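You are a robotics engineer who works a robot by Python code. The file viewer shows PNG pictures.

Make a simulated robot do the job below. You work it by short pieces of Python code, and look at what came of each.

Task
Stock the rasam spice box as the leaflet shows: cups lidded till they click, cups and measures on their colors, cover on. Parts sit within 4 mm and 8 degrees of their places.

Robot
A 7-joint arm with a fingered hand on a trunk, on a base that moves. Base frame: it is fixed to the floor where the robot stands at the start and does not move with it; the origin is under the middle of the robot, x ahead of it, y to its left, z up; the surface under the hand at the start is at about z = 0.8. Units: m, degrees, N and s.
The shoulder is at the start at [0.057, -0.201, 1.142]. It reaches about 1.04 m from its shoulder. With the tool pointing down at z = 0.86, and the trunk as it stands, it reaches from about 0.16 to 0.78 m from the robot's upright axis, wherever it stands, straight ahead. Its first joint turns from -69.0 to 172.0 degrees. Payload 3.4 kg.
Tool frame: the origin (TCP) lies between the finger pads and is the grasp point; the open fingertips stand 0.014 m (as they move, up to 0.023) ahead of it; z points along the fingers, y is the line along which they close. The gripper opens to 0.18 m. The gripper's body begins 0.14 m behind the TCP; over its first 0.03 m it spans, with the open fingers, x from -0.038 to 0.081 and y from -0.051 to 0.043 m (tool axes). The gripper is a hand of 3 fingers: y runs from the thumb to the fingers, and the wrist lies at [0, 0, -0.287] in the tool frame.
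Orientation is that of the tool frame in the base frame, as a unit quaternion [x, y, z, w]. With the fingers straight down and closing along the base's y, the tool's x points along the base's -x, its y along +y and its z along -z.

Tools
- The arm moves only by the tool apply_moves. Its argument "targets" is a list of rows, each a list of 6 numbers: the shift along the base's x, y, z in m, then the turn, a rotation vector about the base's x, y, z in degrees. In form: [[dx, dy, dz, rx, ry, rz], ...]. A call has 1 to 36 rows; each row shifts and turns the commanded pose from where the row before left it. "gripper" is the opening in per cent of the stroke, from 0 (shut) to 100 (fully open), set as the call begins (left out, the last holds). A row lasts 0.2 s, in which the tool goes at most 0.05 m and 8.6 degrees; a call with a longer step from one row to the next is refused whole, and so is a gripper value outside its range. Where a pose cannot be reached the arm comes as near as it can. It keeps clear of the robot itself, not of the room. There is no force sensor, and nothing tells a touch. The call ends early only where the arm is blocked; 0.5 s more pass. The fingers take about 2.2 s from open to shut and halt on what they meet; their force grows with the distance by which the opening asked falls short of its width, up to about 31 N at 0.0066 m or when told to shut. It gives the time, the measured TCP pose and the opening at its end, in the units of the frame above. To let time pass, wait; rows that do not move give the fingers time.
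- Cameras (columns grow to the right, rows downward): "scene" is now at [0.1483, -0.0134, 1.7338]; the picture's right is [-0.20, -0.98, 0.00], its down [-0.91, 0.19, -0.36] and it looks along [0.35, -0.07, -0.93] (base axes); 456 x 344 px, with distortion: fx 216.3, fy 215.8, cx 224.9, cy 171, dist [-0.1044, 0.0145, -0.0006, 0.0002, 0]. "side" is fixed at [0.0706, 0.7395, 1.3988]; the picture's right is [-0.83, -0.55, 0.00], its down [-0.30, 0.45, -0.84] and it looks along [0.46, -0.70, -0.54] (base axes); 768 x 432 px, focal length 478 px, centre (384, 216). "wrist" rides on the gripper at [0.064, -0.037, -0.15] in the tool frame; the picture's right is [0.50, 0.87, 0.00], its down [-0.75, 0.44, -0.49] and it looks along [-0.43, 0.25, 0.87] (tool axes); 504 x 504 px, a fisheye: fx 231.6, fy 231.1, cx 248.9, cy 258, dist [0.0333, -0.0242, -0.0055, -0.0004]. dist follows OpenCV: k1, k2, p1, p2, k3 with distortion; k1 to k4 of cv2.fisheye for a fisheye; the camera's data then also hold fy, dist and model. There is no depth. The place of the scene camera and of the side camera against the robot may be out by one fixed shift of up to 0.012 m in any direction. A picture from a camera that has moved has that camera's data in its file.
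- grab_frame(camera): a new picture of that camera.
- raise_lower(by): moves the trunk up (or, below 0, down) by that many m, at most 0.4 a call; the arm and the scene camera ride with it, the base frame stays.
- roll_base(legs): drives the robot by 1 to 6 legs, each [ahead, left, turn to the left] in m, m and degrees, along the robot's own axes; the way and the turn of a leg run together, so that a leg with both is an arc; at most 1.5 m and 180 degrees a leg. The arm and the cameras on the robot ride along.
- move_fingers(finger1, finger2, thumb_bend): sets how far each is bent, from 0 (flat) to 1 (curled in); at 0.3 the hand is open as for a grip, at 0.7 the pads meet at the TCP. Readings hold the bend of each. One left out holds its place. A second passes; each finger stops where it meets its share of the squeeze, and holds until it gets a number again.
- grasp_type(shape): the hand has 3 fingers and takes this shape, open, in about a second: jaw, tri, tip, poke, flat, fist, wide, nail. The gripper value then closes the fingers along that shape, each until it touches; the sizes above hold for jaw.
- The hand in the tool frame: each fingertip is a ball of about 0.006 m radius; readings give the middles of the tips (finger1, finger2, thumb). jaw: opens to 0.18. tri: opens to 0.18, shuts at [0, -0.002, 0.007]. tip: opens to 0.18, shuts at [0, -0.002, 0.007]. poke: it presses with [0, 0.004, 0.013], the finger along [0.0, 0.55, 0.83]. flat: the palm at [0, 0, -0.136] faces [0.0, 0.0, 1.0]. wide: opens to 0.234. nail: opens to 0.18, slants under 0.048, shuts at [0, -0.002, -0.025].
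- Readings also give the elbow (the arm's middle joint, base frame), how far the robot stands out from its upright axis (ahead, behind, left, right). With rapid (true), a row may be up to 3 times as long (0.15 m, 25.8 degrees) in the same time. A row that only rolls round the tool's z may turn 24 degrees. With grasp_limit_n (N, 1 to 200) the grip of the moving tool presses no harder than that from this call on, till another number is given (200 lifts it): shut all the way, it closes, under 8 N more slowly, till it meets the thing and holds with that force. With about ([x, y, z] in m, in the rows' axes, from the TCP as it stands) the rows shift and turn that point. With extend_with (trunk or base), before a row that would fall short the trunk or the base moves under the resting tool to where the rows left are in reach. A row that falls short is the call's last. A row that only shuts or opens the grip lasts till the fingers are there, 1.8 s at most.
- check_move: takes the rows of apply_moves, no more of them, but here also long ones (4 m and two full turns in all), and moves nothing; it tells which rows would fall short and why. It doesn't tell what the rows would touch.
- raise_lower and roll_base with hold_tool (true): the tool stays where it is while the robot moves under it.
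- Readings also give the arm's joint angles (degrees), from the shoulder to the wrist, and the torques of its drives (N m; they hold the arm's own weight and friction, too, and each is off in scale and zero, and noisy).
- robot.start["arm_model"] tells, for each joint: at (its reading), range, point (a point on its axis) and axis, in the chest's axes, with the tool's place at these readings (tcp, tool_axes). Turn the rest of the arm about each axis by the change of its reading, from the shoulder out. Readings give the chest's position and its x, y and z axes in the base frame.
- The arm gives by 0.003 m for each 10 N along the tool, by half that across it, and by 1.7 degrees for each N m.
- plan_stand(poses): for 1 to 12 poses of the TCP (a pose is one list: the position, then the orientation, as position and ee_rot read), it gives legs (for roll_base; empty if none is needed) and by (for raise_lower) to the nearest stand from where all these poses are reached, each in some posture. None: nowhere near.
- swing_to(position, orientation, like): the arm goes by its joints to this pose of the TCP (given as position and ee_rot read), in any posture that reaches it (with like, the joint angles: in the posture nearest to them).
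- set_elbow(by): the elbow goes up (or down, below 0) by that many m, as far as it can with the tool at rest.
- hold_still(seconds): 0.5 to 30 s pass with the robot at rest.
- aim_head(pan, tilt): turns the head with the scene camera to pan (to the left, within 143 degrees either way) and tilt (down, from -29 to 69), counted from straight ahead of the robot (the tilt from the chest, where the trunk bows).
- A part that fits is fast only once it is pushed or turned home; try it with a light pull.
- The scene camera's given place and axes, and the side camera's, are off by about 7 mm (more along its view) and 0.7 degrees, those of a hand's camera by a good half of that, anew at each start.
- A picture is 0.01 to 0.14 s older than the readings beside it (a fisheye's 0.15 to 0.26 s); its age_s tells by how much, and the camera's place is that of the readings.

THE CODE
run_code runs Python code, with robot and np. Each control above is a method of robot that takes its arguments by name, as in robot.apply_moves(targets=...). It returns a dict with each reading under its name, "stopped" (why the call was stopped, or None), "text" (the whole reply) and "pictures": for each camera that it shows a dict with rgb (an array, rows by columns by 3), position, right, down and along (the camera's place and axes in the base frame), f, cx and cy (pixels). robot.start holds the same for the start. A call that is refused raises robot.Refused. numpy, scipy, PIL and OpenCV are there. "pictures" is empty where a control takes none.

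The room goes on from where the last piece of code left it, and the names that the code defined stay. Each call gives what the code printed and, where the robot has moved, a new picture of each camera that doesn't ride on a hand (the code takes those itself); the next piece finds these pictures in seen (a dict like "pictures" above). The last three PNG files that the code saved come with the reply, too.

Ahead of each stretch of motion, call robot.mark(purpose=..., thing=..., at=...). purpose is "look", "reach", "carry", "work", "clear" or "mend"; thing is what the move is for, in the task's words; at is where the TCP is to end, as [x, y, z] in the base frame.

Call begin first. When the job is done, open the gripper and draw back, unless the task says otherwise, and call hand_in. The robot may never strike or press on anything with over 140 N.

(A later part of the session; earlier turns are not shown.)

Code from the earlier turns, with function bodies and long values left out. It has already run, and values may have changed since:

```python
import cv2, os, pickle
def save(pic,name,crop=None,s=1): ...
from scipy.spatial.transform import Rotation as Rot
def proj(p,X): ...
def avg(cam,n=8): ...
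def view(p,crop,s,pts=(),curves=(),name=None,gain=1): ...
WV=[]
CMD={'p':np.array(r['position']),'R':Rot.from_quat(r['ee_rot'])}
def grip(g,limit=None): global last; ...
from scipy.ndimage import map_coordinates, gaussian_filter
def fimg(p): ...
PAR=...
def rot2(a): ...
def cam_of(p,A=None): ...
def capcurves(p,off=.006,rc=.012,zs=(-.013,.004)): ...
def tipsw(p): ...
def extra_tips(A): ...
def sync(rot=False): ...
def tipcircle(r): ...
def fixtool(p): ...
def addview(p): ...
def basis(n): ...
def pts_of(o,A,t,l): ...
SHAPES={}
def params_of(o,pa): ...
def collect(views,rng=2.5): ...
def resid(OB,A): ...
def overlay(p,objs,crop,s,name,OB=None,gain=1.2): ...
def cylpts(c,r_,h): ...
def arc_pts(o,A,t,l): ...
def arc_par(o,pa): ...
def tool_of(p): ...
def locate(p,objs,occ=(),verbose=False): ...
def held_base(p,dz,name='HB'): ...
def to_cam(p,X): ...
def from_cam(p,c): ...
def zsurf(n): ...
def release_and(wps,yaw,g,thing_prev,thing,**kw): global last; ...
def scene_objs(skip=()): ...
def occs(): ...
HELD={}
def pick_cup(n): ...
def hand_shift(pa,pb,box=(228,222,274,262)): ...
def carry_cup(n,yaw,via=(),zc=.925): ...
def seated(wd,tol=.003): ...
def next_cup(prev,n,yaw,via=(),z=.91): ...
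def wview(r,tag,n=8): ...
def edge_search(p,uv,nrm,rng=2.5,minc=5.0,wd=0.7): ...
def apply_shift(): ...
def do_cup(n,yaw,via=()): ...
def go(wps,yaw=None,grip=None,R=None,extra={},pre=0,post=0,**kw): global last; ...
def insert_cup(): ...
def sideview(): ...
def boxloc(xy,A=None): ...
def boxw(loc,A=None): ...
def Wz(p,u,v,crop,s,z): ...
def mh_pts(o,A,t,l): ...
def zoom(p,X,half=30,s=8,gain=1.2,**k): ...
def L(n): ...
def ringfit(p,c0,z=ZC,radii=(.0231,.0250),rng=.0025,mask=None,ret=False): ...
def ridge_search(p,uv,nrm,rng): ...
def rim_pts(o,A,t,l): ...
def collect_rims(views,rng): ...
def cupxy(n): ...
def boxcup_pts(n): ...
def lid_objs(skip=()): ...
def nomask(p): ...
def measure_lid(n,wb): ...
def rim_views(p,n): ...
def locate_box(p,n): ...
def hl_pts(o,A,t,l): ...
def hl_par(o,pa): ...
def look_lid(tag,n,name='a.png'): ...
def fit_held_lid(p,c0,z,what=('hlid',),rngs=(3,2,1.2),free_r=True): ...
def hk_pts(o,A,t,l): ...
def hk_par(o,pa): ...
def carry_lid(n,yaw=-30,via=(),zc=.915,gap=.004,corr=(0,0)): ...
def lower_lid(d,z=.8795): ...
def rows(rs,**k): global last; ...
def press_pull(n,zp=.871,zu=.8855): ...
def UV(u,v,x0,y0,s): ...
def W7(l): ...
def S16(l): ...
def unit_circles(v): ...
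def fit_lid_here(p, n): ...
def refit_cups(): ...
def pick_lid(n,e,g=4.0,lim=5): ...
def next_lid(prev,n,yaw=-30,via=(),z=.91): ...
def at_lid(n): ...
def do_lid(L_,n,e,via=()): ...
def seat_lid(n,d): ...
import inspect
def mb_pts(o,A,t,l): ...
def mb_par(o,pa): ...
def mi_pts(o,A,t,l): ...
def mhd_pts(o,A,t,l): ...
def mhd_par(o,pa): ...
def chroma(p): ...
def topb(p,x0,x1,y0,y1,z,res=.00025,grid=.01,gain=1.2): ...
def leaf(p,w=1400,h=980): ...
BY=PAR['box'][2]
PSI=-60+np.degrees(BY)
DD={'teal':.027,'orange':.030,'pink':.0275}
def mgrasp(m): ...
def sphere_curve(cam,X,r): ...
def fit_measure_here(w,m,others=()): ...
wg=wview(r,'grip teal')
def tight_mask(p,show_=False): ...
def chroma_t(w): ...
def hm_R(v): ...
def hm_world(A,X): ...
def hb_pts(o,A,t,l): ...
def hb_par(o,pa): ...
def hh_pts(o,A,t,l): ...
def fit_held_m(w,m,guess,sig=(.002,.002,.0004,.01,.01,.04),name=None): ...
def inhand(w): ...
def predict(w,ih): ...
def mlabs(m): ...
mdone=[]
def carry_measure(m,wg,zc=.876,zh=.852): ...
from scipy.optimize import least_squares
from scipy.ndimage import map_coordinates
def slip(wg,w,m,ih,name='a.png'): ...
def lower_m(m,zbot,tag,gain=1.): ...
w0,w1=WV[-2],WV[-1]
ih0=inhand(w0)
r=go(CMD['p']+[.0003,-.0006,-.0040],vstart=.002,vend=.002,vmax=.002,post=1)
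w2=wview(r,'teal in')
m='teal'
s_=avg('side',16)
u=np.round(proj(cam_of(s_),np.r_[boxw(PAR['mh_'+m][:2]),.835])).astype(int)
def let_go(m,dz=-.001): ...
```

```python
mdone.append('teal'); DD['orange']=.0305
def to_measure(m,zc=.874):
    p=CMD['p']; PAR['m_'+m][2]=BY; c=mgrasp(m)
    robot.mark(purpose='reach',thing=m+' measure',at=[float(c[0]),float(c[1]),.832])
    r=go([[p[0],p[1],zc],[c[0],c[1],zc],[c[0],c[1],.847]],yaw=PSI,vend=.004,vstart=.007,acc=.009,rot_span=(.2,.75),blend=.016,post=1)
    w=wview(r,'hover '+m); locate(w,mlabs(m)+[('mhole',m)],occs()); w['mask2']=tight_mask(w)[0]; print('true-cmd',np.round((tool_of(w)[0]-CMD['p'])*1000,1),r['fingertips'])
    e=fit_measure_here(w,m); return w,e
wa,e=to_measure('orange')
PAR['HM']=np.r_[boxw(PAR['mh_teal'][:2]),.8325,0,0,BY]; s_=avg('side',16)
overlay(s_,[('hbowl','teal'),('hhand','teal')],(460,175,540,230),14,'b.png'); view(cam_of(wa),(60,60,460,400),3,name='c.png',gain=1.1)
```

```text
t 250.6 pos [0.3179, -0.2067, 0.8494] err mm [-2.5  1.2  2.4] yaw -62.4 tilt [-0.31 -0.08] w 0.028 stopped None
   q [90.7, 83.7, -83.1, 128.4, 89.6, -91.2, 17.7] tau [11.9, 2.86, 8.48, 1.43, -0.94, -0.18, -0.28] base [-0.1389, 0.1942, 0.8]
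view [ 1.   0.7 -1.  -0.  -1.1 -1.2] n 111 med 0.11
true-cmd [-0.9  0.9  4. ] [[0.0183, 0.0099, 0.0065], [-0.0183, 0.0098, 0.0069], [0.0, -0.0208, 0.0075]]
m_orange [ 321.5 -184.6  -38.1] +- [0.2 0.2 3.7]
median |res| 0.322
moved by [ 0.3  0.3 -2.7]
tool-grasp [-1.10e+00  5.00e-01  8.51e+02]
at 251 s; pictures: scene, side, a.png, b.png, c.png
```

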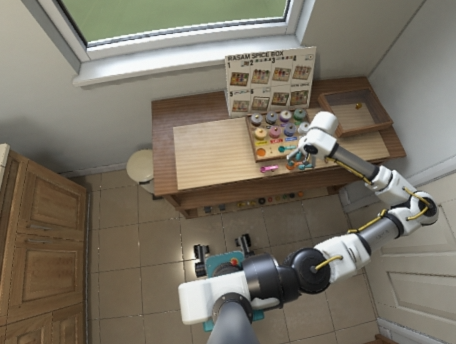

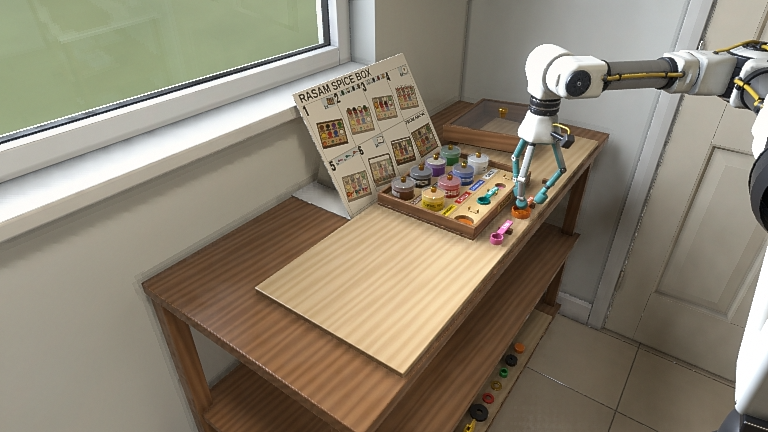

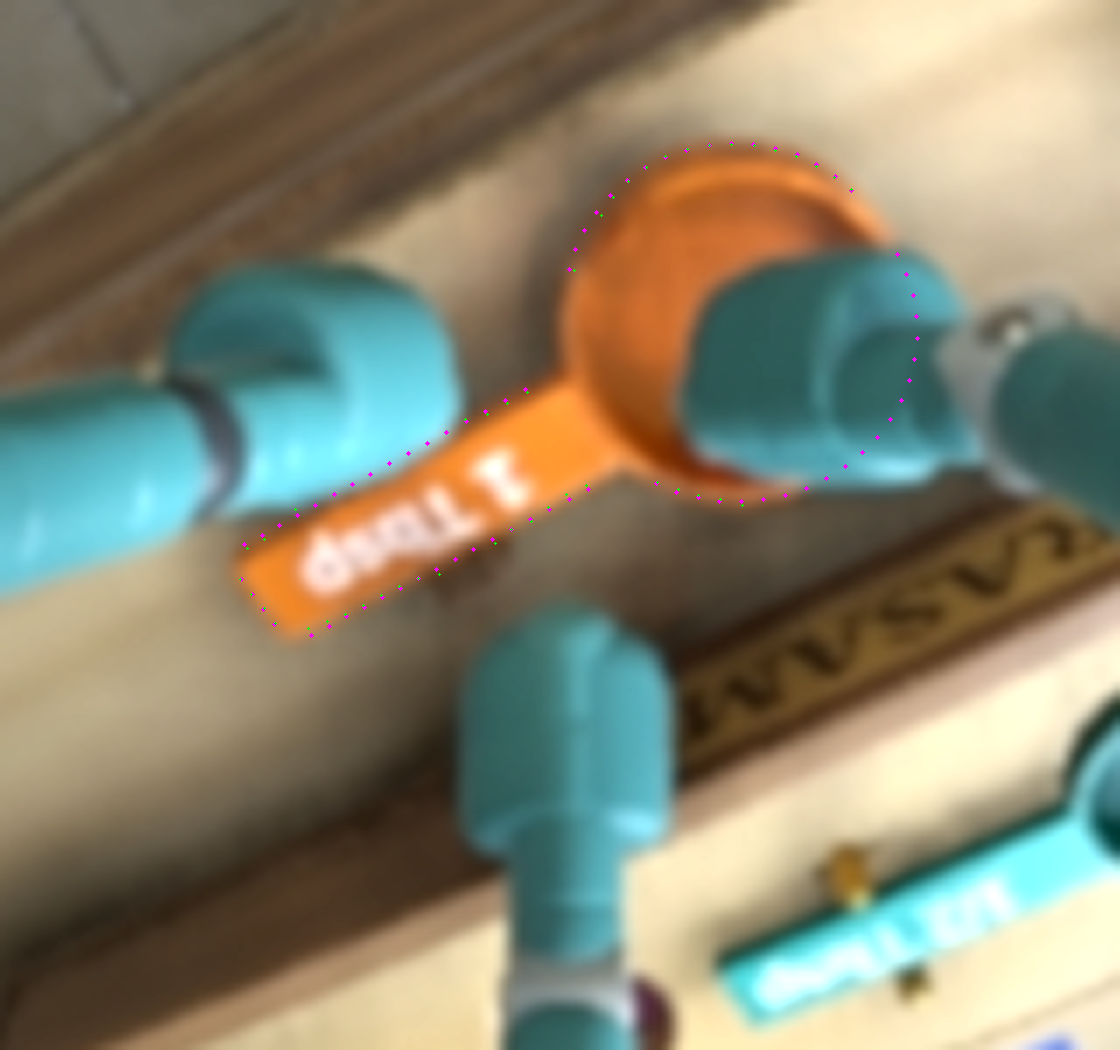

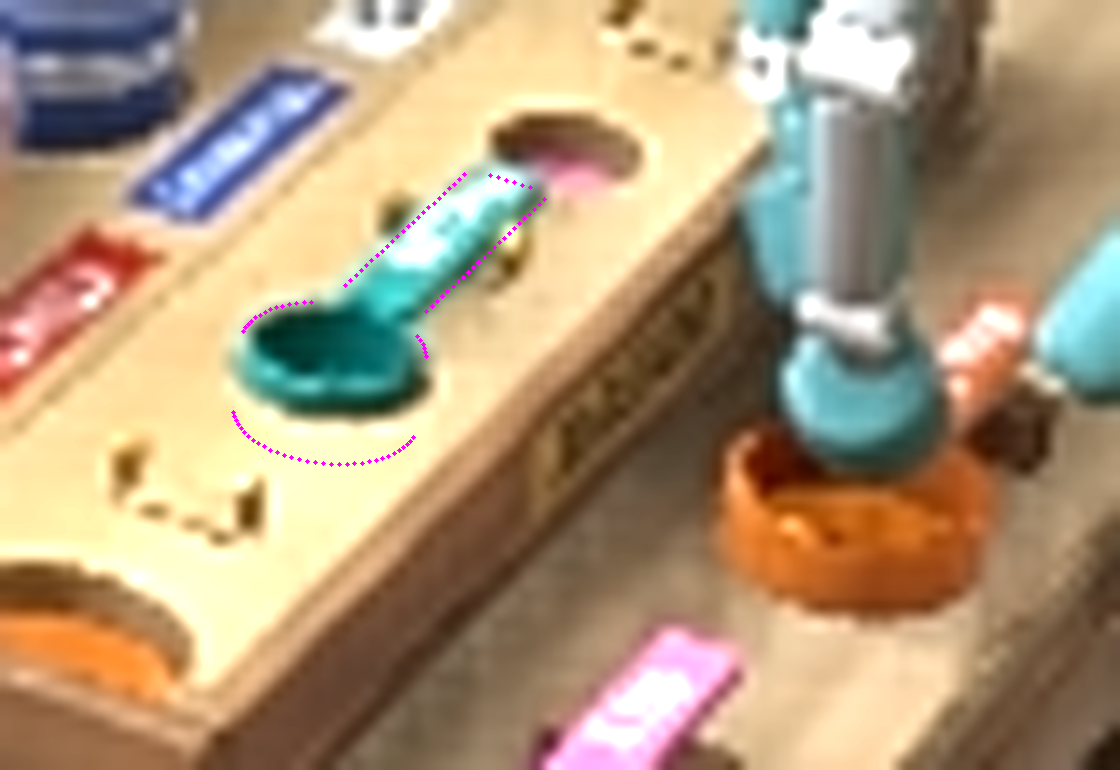

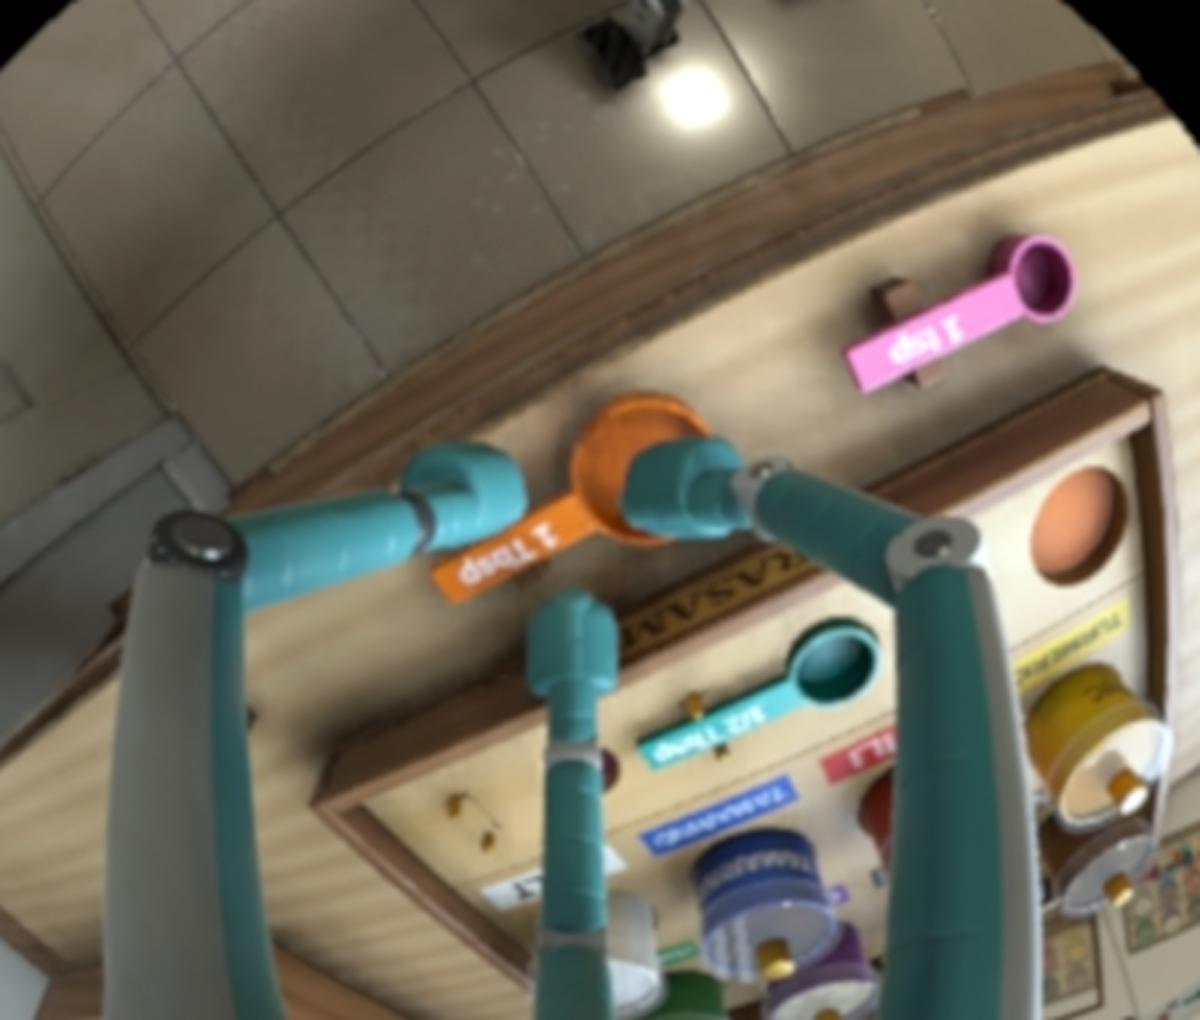

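```python
def down_m(m,d,z):
    tgt=np.r_[CMD['p'][:2]+d,z]; r=go(tgt,vstart=.005,vend=.003,vmax=.006,post=1)
    w=wview(r,'at '+m); locate(w,mlabs(m)+[('mhole',m)],occs()); w['mask2']=tight_mask(w)[0]; print('tool',np.round(tool_of(w)[0],4),np.round(w['tp'],4),r['fingertips'])
    return w,fit_measure_here(w,m)
wb,e=down_m('orange',[.0010,-.0003],.8308)
```

```text
t 251.6 pos [0.3202, -0.2071, 0.833] err mm [-1.2  1.1  2.2] yaw -62.4 tilt [-0.28 -0.23] w 0.028 stopped None
   q [88.9, 83.4, -84.1, 128.0, 87.6, -89.2, 17.5] tau [11.79, 3.45, 7.43, 0.92, -0.84, -0.08, -0.15] base [-0.1389, 0.1942, 0.8]
view [ 0.1  0.4  1.  -0.6  0.5 -1. ] n 108 med 0.20
tool [ 0.3201 -0.2078  0.8325] [ 0.3195 -0.2074  0.8332] [[0.0183, 0.0099, 0.0065], [-0.0183, 0.0098, 0.0069], [0.0, -0.0208, 0.0075]]
m_orange [ 321.9 -184.6  -35.9] +- [0.1 0.2 3.1]
median |res| 0.277
moved by [ 0.4 -0.   2.2]
tool-grasp [-9.000e-01 -2.000e-01  8.325e+02]
at 252 s; pictures: scene, side, a.png
```

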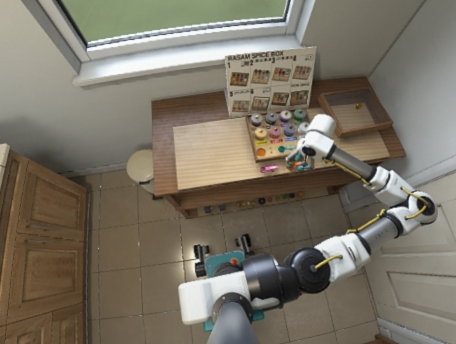

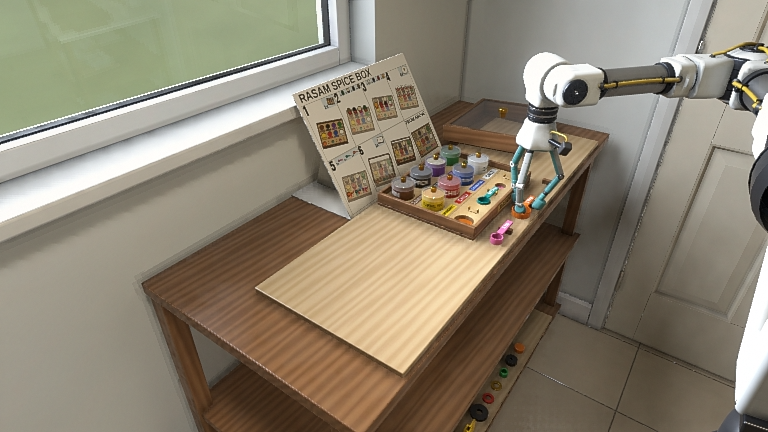

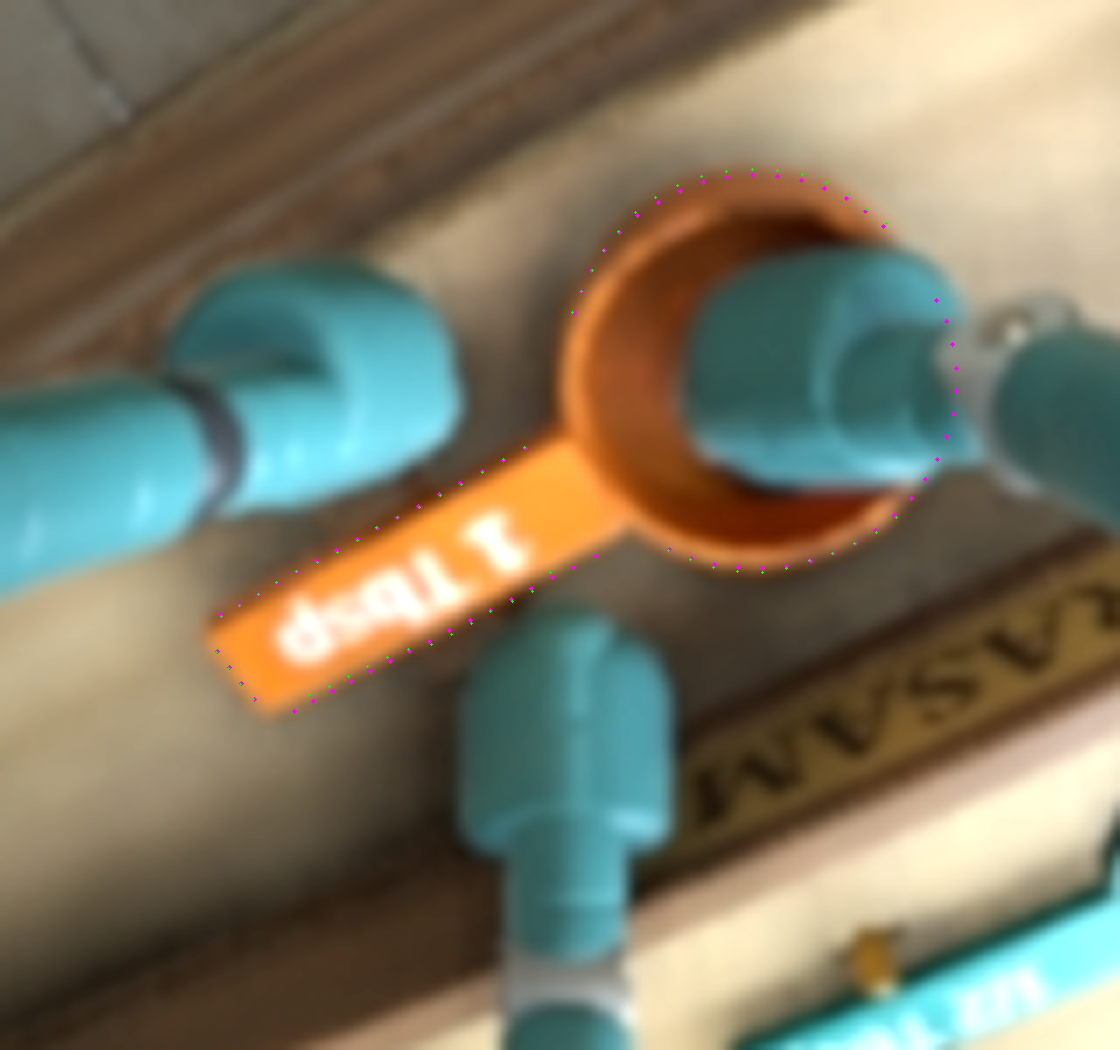

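```python
def close_m(m,g):
    r=grip(g,5); w=wview(r,'grip '+m); locate(w,mlabs(m)+[('mhole',m)],occs()); P_,R_=tool_of(w)
    print('tool',np.round(P_,4),[np.round(boxloc((P_+R_@t)[:2])*1000,1) for t in w['tips']],np.round(np.hypot(*w['tips'][:,:2].T)*1000,1))
    v=PAR['m_'+m]; fit_held_m(w,m,[v[0],v[1],PAR['mg'][0],0,0,v[2]],name='a.png'); return w
wg=close_m('orange',2)
```

```text
t 252.9 pos [0.3201, -0.2076, 0.8317] err mm [-1.3  0.6  0.9] yaw -62.4 tilt [-0.37 -0.18] w 0.0115 stopped None
   q [88.8, 83.4, -84.2, 127.9, 87.5, -89.1, 17.5] tau [12.88, 2.55, 8.39, 1.38, -0.79, -0.27, -0.25] base [-0.1389, 0.1942, 0.8]
   tips [[0.0088, 0.0051, 0.0066], [-0.011, 0.0092, 0.0074], [0.0005, -0.0106, 0.0072]]
view [-0.1  0.4  1.3 -0.8  0.7 -1.3] n 104 med 0.22
tool [ 0.3207 -0.2082  0.8305] [array([-206.5,  -13.3]), array([-193.1,  -28.5]), array([-216. ,  -28.3])] [10.2 14.3 10.6]
  held: box xy [-206.2    0.3] z 825.6 pitch/roll/yaw-box [-0.3  0.1  0.7] n 62 med 0.29
at 253 s; pictures: scene, side, a.png
```

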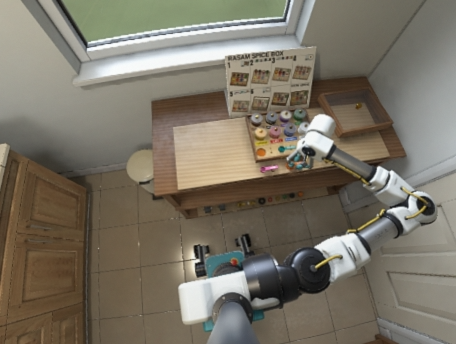

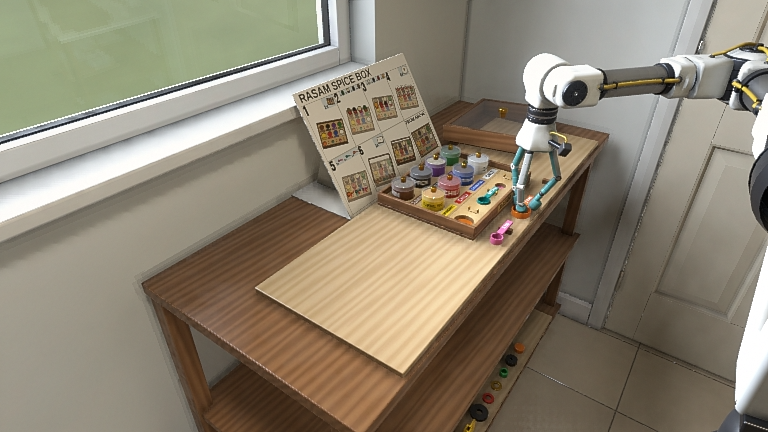

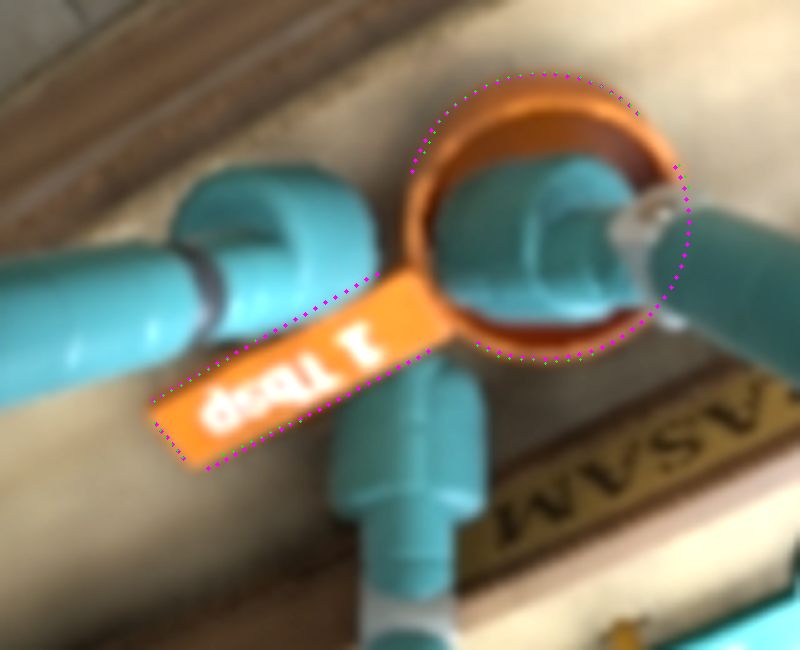

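```python
def carry_measure(m,wg,zc=.880,gap=.0045):
    v=PAR['m_'+m]; fit_held_m(wg,m,[v[0],v[1],PAR['mg'][0],0,0,v[2]]); ih=inhand(wg); HELD['ih']=ih; HELD['wg']=wg; HELD['m']=m
    P,R=tool_of(wg); hv=PAR['HM'].copy(); dyaw=BY-hv[5]; off=rot2(dyaw)@(hv[:2]-P[:2]); c=boxw(PAR['mh_'+m][:2])-off; HELD['dz']=P[2]-(hv[2]-(PAR['mg'][0]-PAR['zb'][0]))
    print('TCP above bowl bottom %.1f'%(HELD['dz']*1000),'dyaw %.1f'%np.degrees(dyaw))
    p=CMD['p']; robot.mark(purpose='carry',thing=m+' measure',at=[float(c[0]),float(c[1]),.842])
    r=go([[p[0],p[1],zc],[c[0],c[1],zc],[c[0]+.0005,c[1],.8278+gap+HELD['dz']]],R=Rot.from_euler('z',dyaw)*CMD['R'],vstart=.006,vend=.003,acc=.008,blend=.016,rot_span=(.2,.8),post=1)
    w=wview(r,m+' over hole'); locate(w,mlabs(m),occs()); HELD['w']=w; print('true-cmd',np.round((tool_of(w)[0]-CMD['p'])*1000,1),r['fingertips'])
    slip(wg,w,m,ih); side_m(m)
def side_m(m,name='b.png'):
    s_=avg('side',16); u=np.round(proj(cam_of(s_),np.r_[boxw(PAR['mh_'+m][:2]),.835])).astype(int)
    save(overlay(s_,[('hbowl',m),('hhand',m),('mhole',m)],(u[0]-18,u[1]-24,u[0]+32,u[1]+16),22,None),name)
exec(inspect.getsource(slip).replace('(180,190,310,290),6','(180,180,324,290),5.4').replace('[190:290,180:310],None,fx=6,fy=6','[180:290,180:324],None,fx=5.4,fy=5.4'))
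carry_measure('orange',wg)
```

```text
held: box xy [-206.2    0.3] z 825.6 pitch/roll/yaw-box [-0.3  0.1  0.7] n 62 med 0.29
TCP above bowl bottom 18.0 dyaw -0.7
t 255.7 pos [0.4056, -0.0893, 0.8538] err mm [-0.9  1.6  3.5] yaw -62.9 tilt [-0.12 -0.2 ] w 0.0098 stopped None
   q [91.9, 62.4, -83.4, 119.1, 88.6, -93.2, 30.1] tau [18.3, 1.58, 8.45, 0.33, -0.86, -0.28, -0.23] base [-0.1389, 0.1942, 0.8]
view [ 0.4  0.1  0.2  0.  -0.3  0.1] n 44 med 0.19
true-cmd [0.2 0.1 0.8] [[0.0088, 0.0051, 0.0066], [-0.0104, 0.0068, 0.0083], [0.0005, -0.0106, 0.0072]]
slip mm [ 0.5 -0.6 -1.7] deg [-1.7  3.5 -1.2] | bottom-hole [ 0.9 -1. ] z 830.6 | handle at pins dx 0.8 z 842.4
at 256 s; pictures: scene, side, a.png, b.png
```

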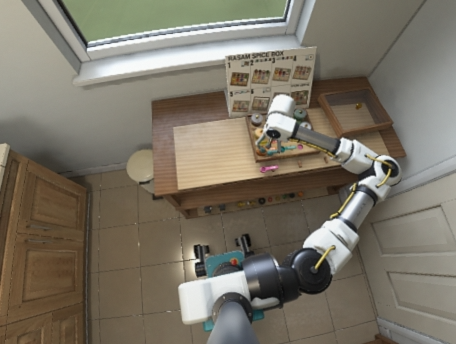

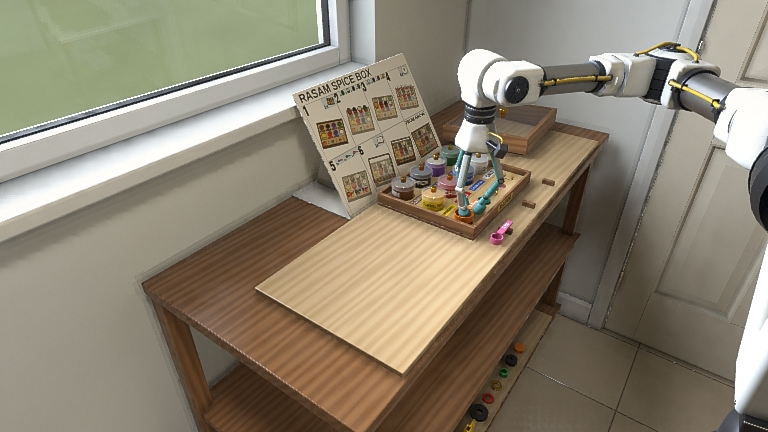

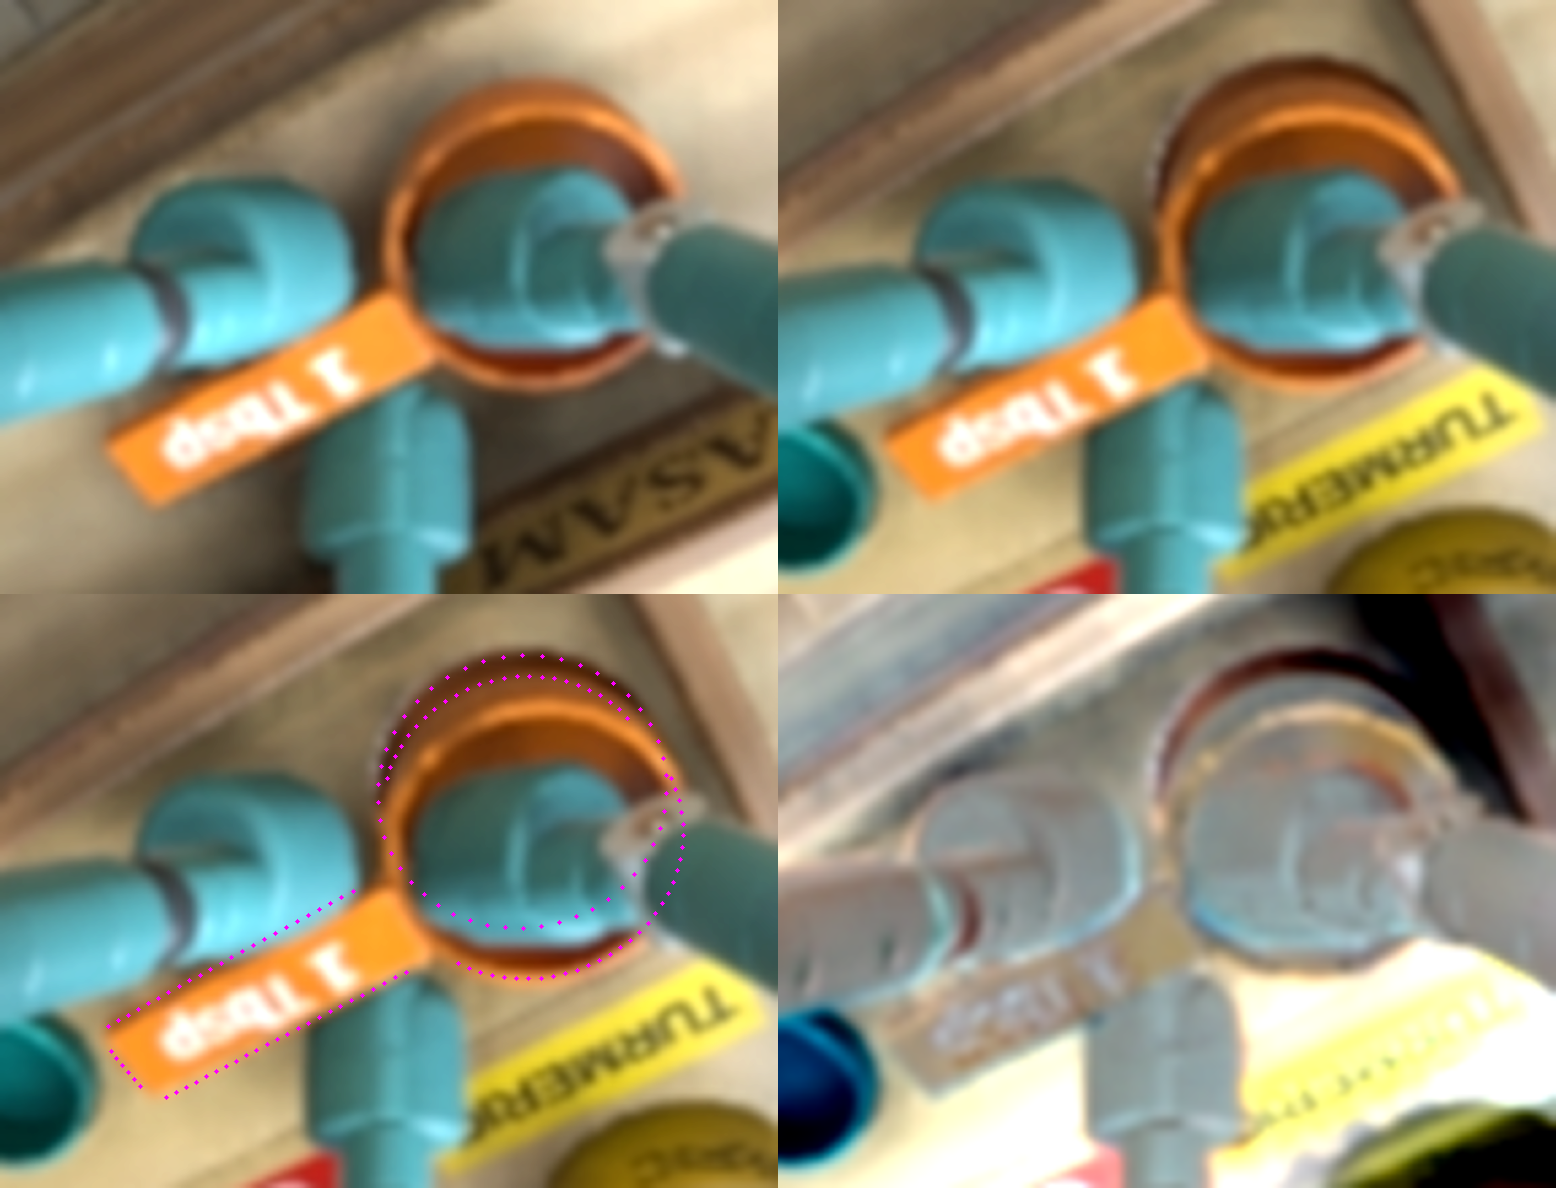

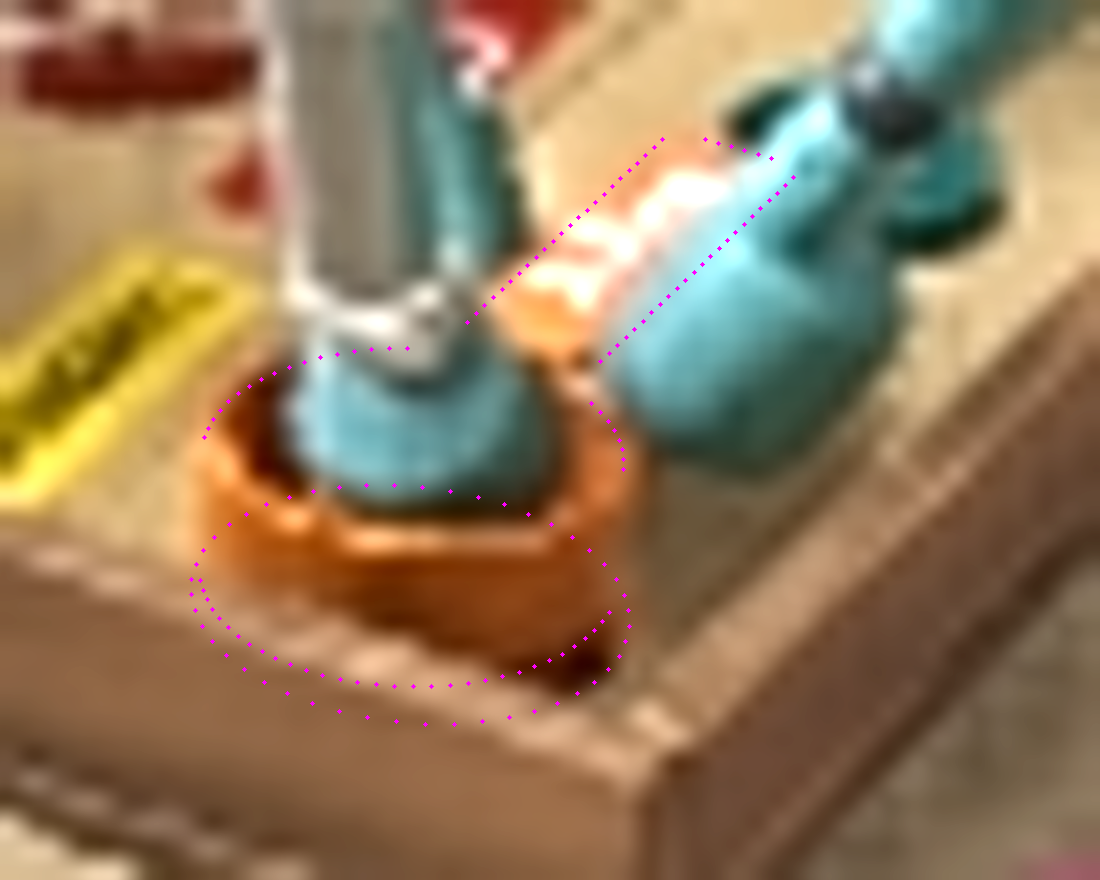

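```python
def slip2(wg,w,m,ih,name='a.png',pri=(1.,1.,.02,1.,1.,40)):
    r_=PAR['mr_'+m][0]
    X=np.array([[x,y,.0012] for x in np.arange(-.0045,.0046,.0005) for y in np.arange(-.0655,-r_-.001,.0005)])
    th=np.linspace(0,2*np.pi,160,endpoint=False); B=np.array([[rr*np.cos(t),rr*np.sin(t),0] for t in th for rr in np.arange(r_-.0035,r_-.0004,.0005)])
    W=np.array([[r_*np.cos(t),r_*np.sin(t),z] for t in np.radians(np.arange(110,190,2.)) for z in np.arange(-.006,0,.001)])
    X=np.vstack([X,B,W]); kind=np.r_[np.zeros(len(X)-len(B)-len(W)),np.ones(len(B)+len(W))]
    def uvs(q,d):
        v=predict(q,ih); Y=(X+[0,.027,0])@Rot.from_rotvec(d[3:]).as_matrix().T-[0,.027,0]+d[:3]
        return proj(cam_of(q),v[:3]+Y@hm_R(v).T)
    u0=uvs(wg,np.zeros(6)); mk=tight_mask(wg)[0]; mk=np.where(kind==0,cv2.erode(mk,np.ones((5,5),np.uint8))[np.round(u0[:,1]).astype(int),np.round(u0[:,0]).astype(int)],mk[np.round(u0[:,1]).astype(int),np.round(u0[:,0]).astype(int)]); ok=mk==0
    hp=lambda f:gaussian_filter(f,(.6,.6,0))
    f0,f1=hp(fimg(wg)),hp(fimg(w))
    smp=lambda f,u:np.stack([map_coordinates(f[...,c],[u[:,1],u[:,0]],order=1) for c in range(3)],-1)
    a=smp(f0,u0[ok]); kk=kind[ok]
    def res(d):
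        b=smp(f1,uvs(w,d*1e-3)[ok]); out=[]
        for k in (0,1):
            s=kk==k
            if s.sum()<30: continue
            A_=a[s]-a[s].mean(0); B_=b[s]-b[s].mean(0); out.append((A_/A_.std()-B_/B_.std()).ravel()*.5)
        return np.r_[np.concatenate(out),d/np.array(pri)]
    s=least_squares(res,np.zeros(6),x_scale=[1,1,1,20,20,20],jac=lambda d:np.stack([(res(d+h)-res(d-h))/(2*h.sum()) for h in np.diag([.1,.1,.1,2,2,2])],-1))
    d=s.x*1e-3; v=predict(w,ih); Rm=hm_R(v); Rd=Rot.from_rotvec(d[3:]).as_matrix()
    o=v[:3]+Rm@(Rd@[0,.027,0]-[0,.027,0]+d[:3]); PAR['HM']=np.r_[o,Rot.from_matrix(Rm@Rd).as_euler('xyz')]
    bot=hm_world(PAR,np.array([[0,0,-.0132]]))[0]; pin=hm_world(PAR,np.array([[0,-.045,-.003]]))[0]
    print('slip mm',np.round(d[:3]*1000,1),'deg',np.round(np.degrees(d[3:]),1),'| bottom-hole',np.round((boxloc(bot[:2])-PAR['mh_'+m][:2])*1000,1),'z %.1f'%(bot[2]*1000),'| handle at pins dx %.1f z %.1f'%((boxloc(pin[:2])[0]-PAR['mh_'+m][0])*1000,pin[2]*1000))
    cr=(180,180,324,290)
    save(np.hstack([view(cam_of(w),cr,5.5,gain=1.4),overlay(w,[('hbowl',m),('hhand',m),('mhole',m)],cr,5.5,None,gain=1.4)]),name); return bot,pin
SHAPES['mnear']=(mh_pts,lambda o,pa:(np.radians(np.linspace(100,205,24)),np.zeros(24)))
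def relocate(w,m,near=True):
    q=dict(w); q['mask2']=tight_mask(w)[0]
    return locate(q,mlabs(m)+([('mnear',m)] if near else []),occs()),q
w=HELD['w']; OB,q=relocate(w,'orange'); overlay(q,mlabs('orange')+[('mnear','orange')],(100,150,400,400),4,'b.png',OB)
print('true-cmd',np.round((tool_of(w)[0]-CMD['p'])*1000,1)); slip2(wg,w,'orange',HELD['ih']); side_m('orange','c.png')
```

```text
view [ 0.2  0.5  1.2  0.  -0.  -0.5] n 85 med 0.20
true-cmd [ 0.8 -0.6  0.1]
slip mm [ 0.1 -0.3 -0. ] deg [-0.   0.  -0.9] | bottom-hole [ 1.7 -0.9] z 832.4 | handle at pins dx 1.2 z 842.8
at 256 s; pictures: b.png, a.png, c.png
```

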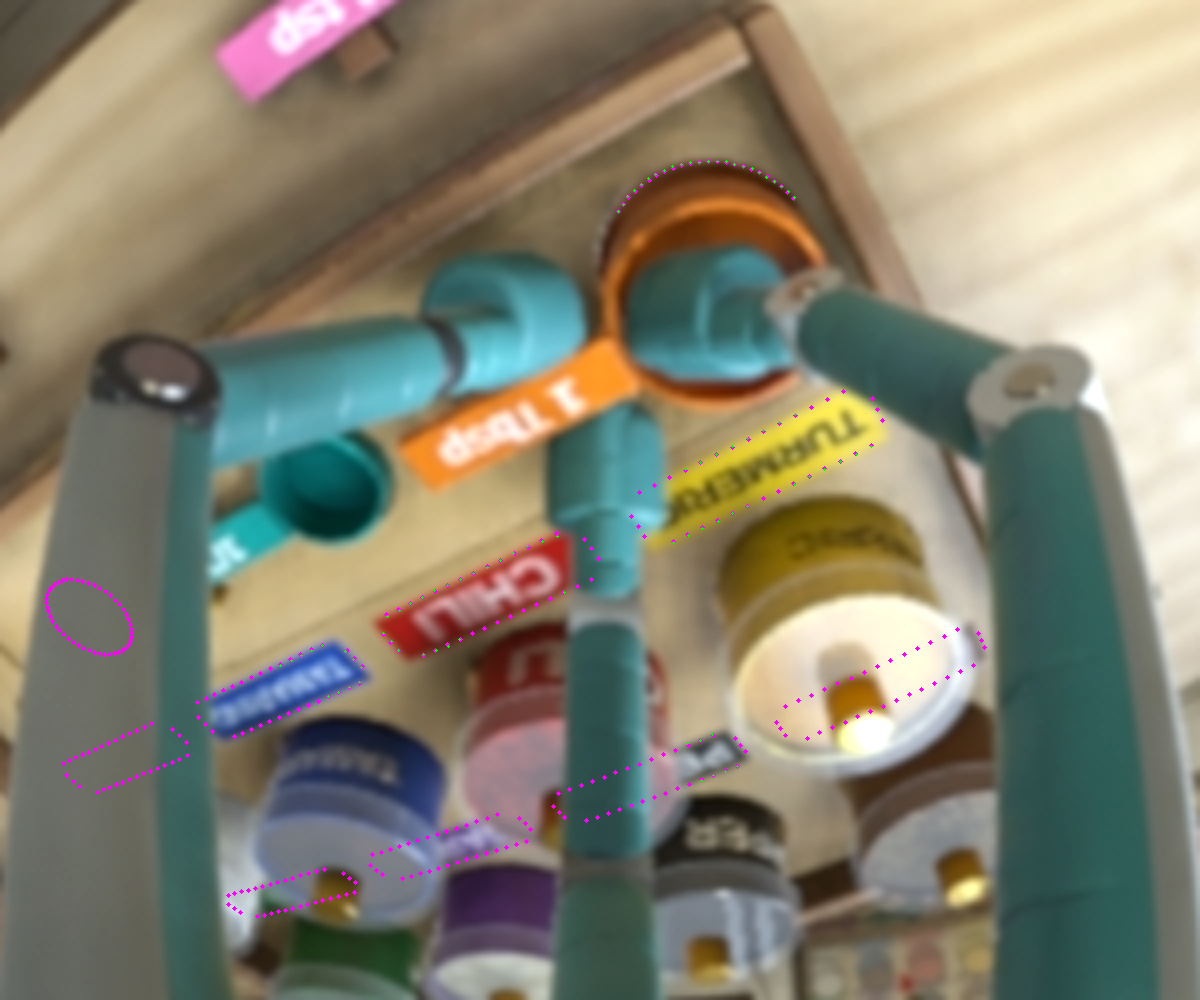

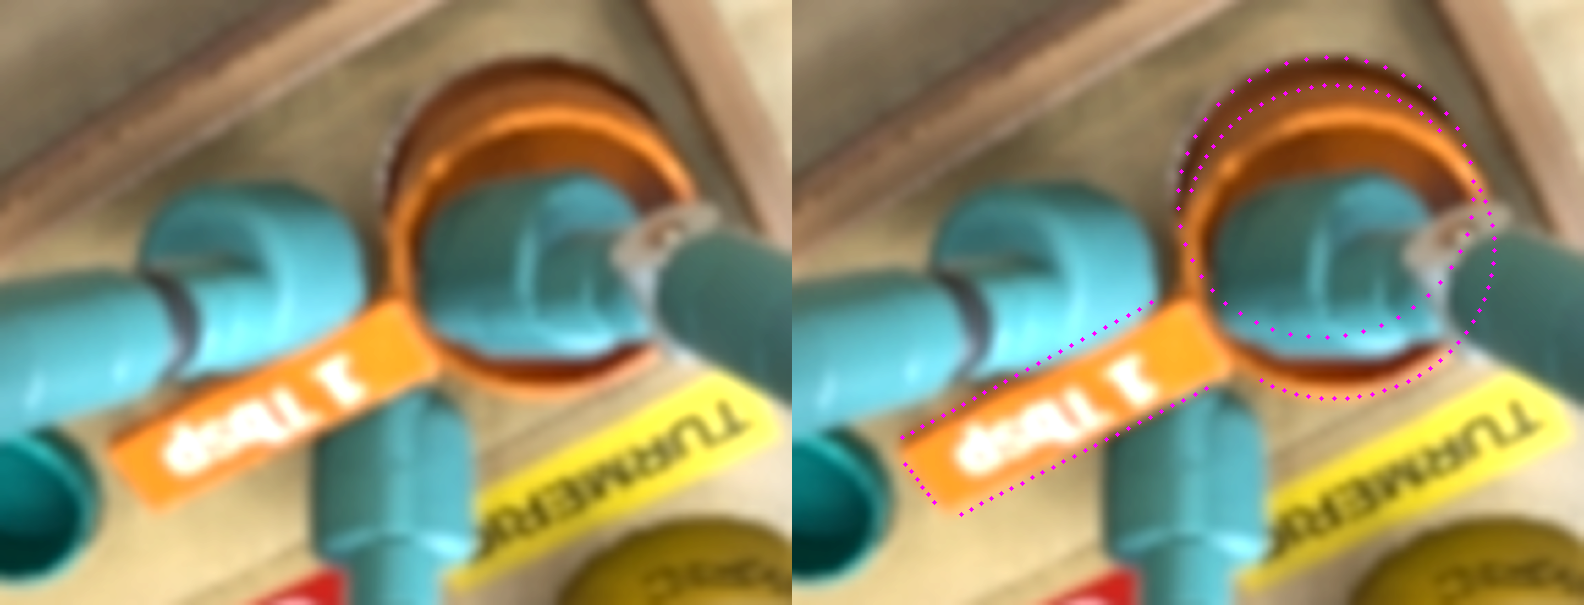

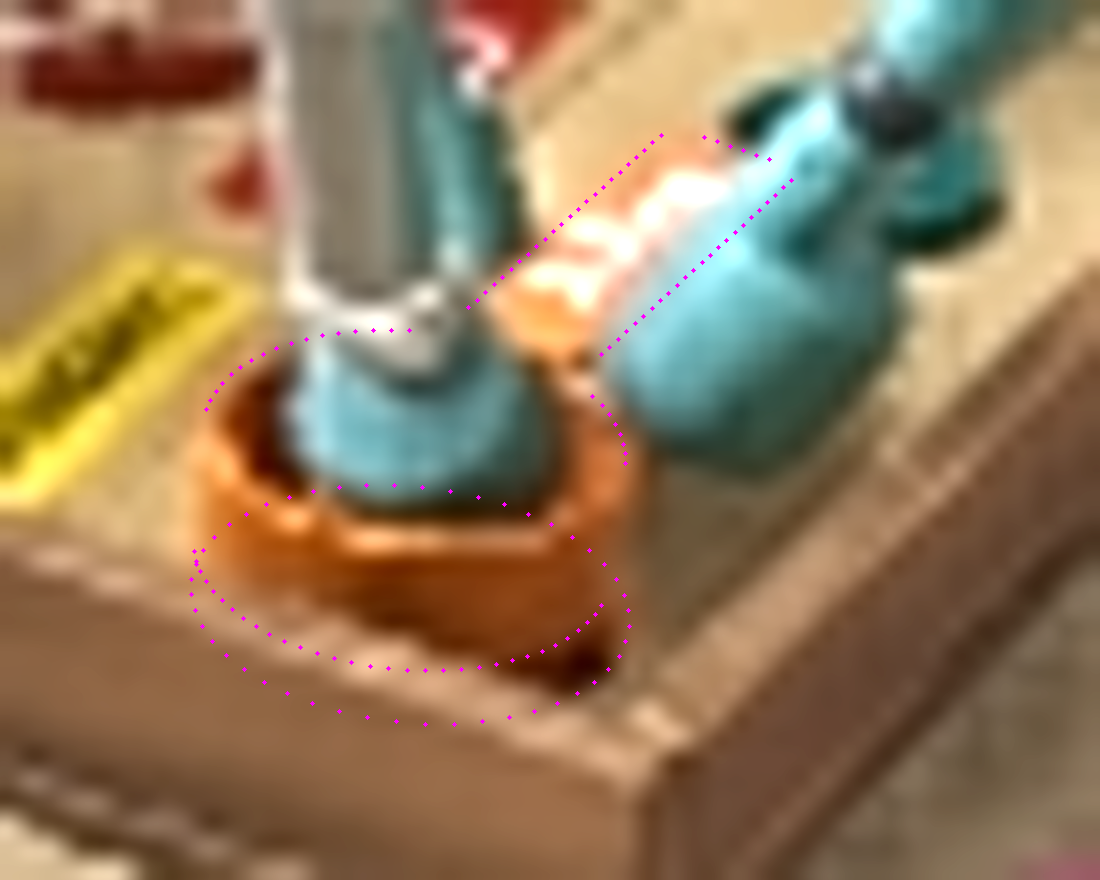

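```python
def step_m(m,d,tag,R=None,near=True):
    r=go(CMD['p']+d,R=R,vstart=.002,vend=.002,vmax=.003,post=1)
    w=wview(r,m+' '+tag); relocate(w,m,near); HELD['wl']=w; print('true',np.round(tool_of(w)[0],4),'true-cmd',np.round((tool_of(w)[0]-CMD['p'])*1000,1),r['fingertips'])
    out=slip2(HELD['w0'],w,m,HELD['ih0']); side_m(m); return w
HELD['w0']=w; HELD['ih0']=inhand(w)
w1=step_m('orange',[-.0006,.0003,-.0042],'at mouth',near=False)
```

```text
t 256.7 pos [0.4053, -0.0898, 0.8469] err mm [-0.6  0.8  0.8] yaw -62.9 tilt [-0.22 -0.14] w 0.011 stopped None
   q [91.4, 62.3, -83.6, 119.2, 88.1, -92.8, 30.2] tau [17.65, 1.08, 9.01, 1.51, -0.83, -0.23, -0.17] base [-0.1389, 0.1942, 0.8]
view [-0.3  0.4  0.1  0.2  0.4  0.1] n 57 med 0.23
true [ 0.4059 -0.0905  0.8469] true-cmd [-0.1  0.1  0.7] [[0.0097, 0.006, 0.0063], [-0.0106, 0.0073, 0.0074], [0.0005, -0.0106, 0.0072]]
slip mm [0.1 0.4 0. ] deg [-0. -0.  1.] | bottom-hole [-0.1  0.5] z 828.8 | handle at pins dx 0.1 z 839.3
at 257 s; pictures: scene, side, a.png, b.png
```

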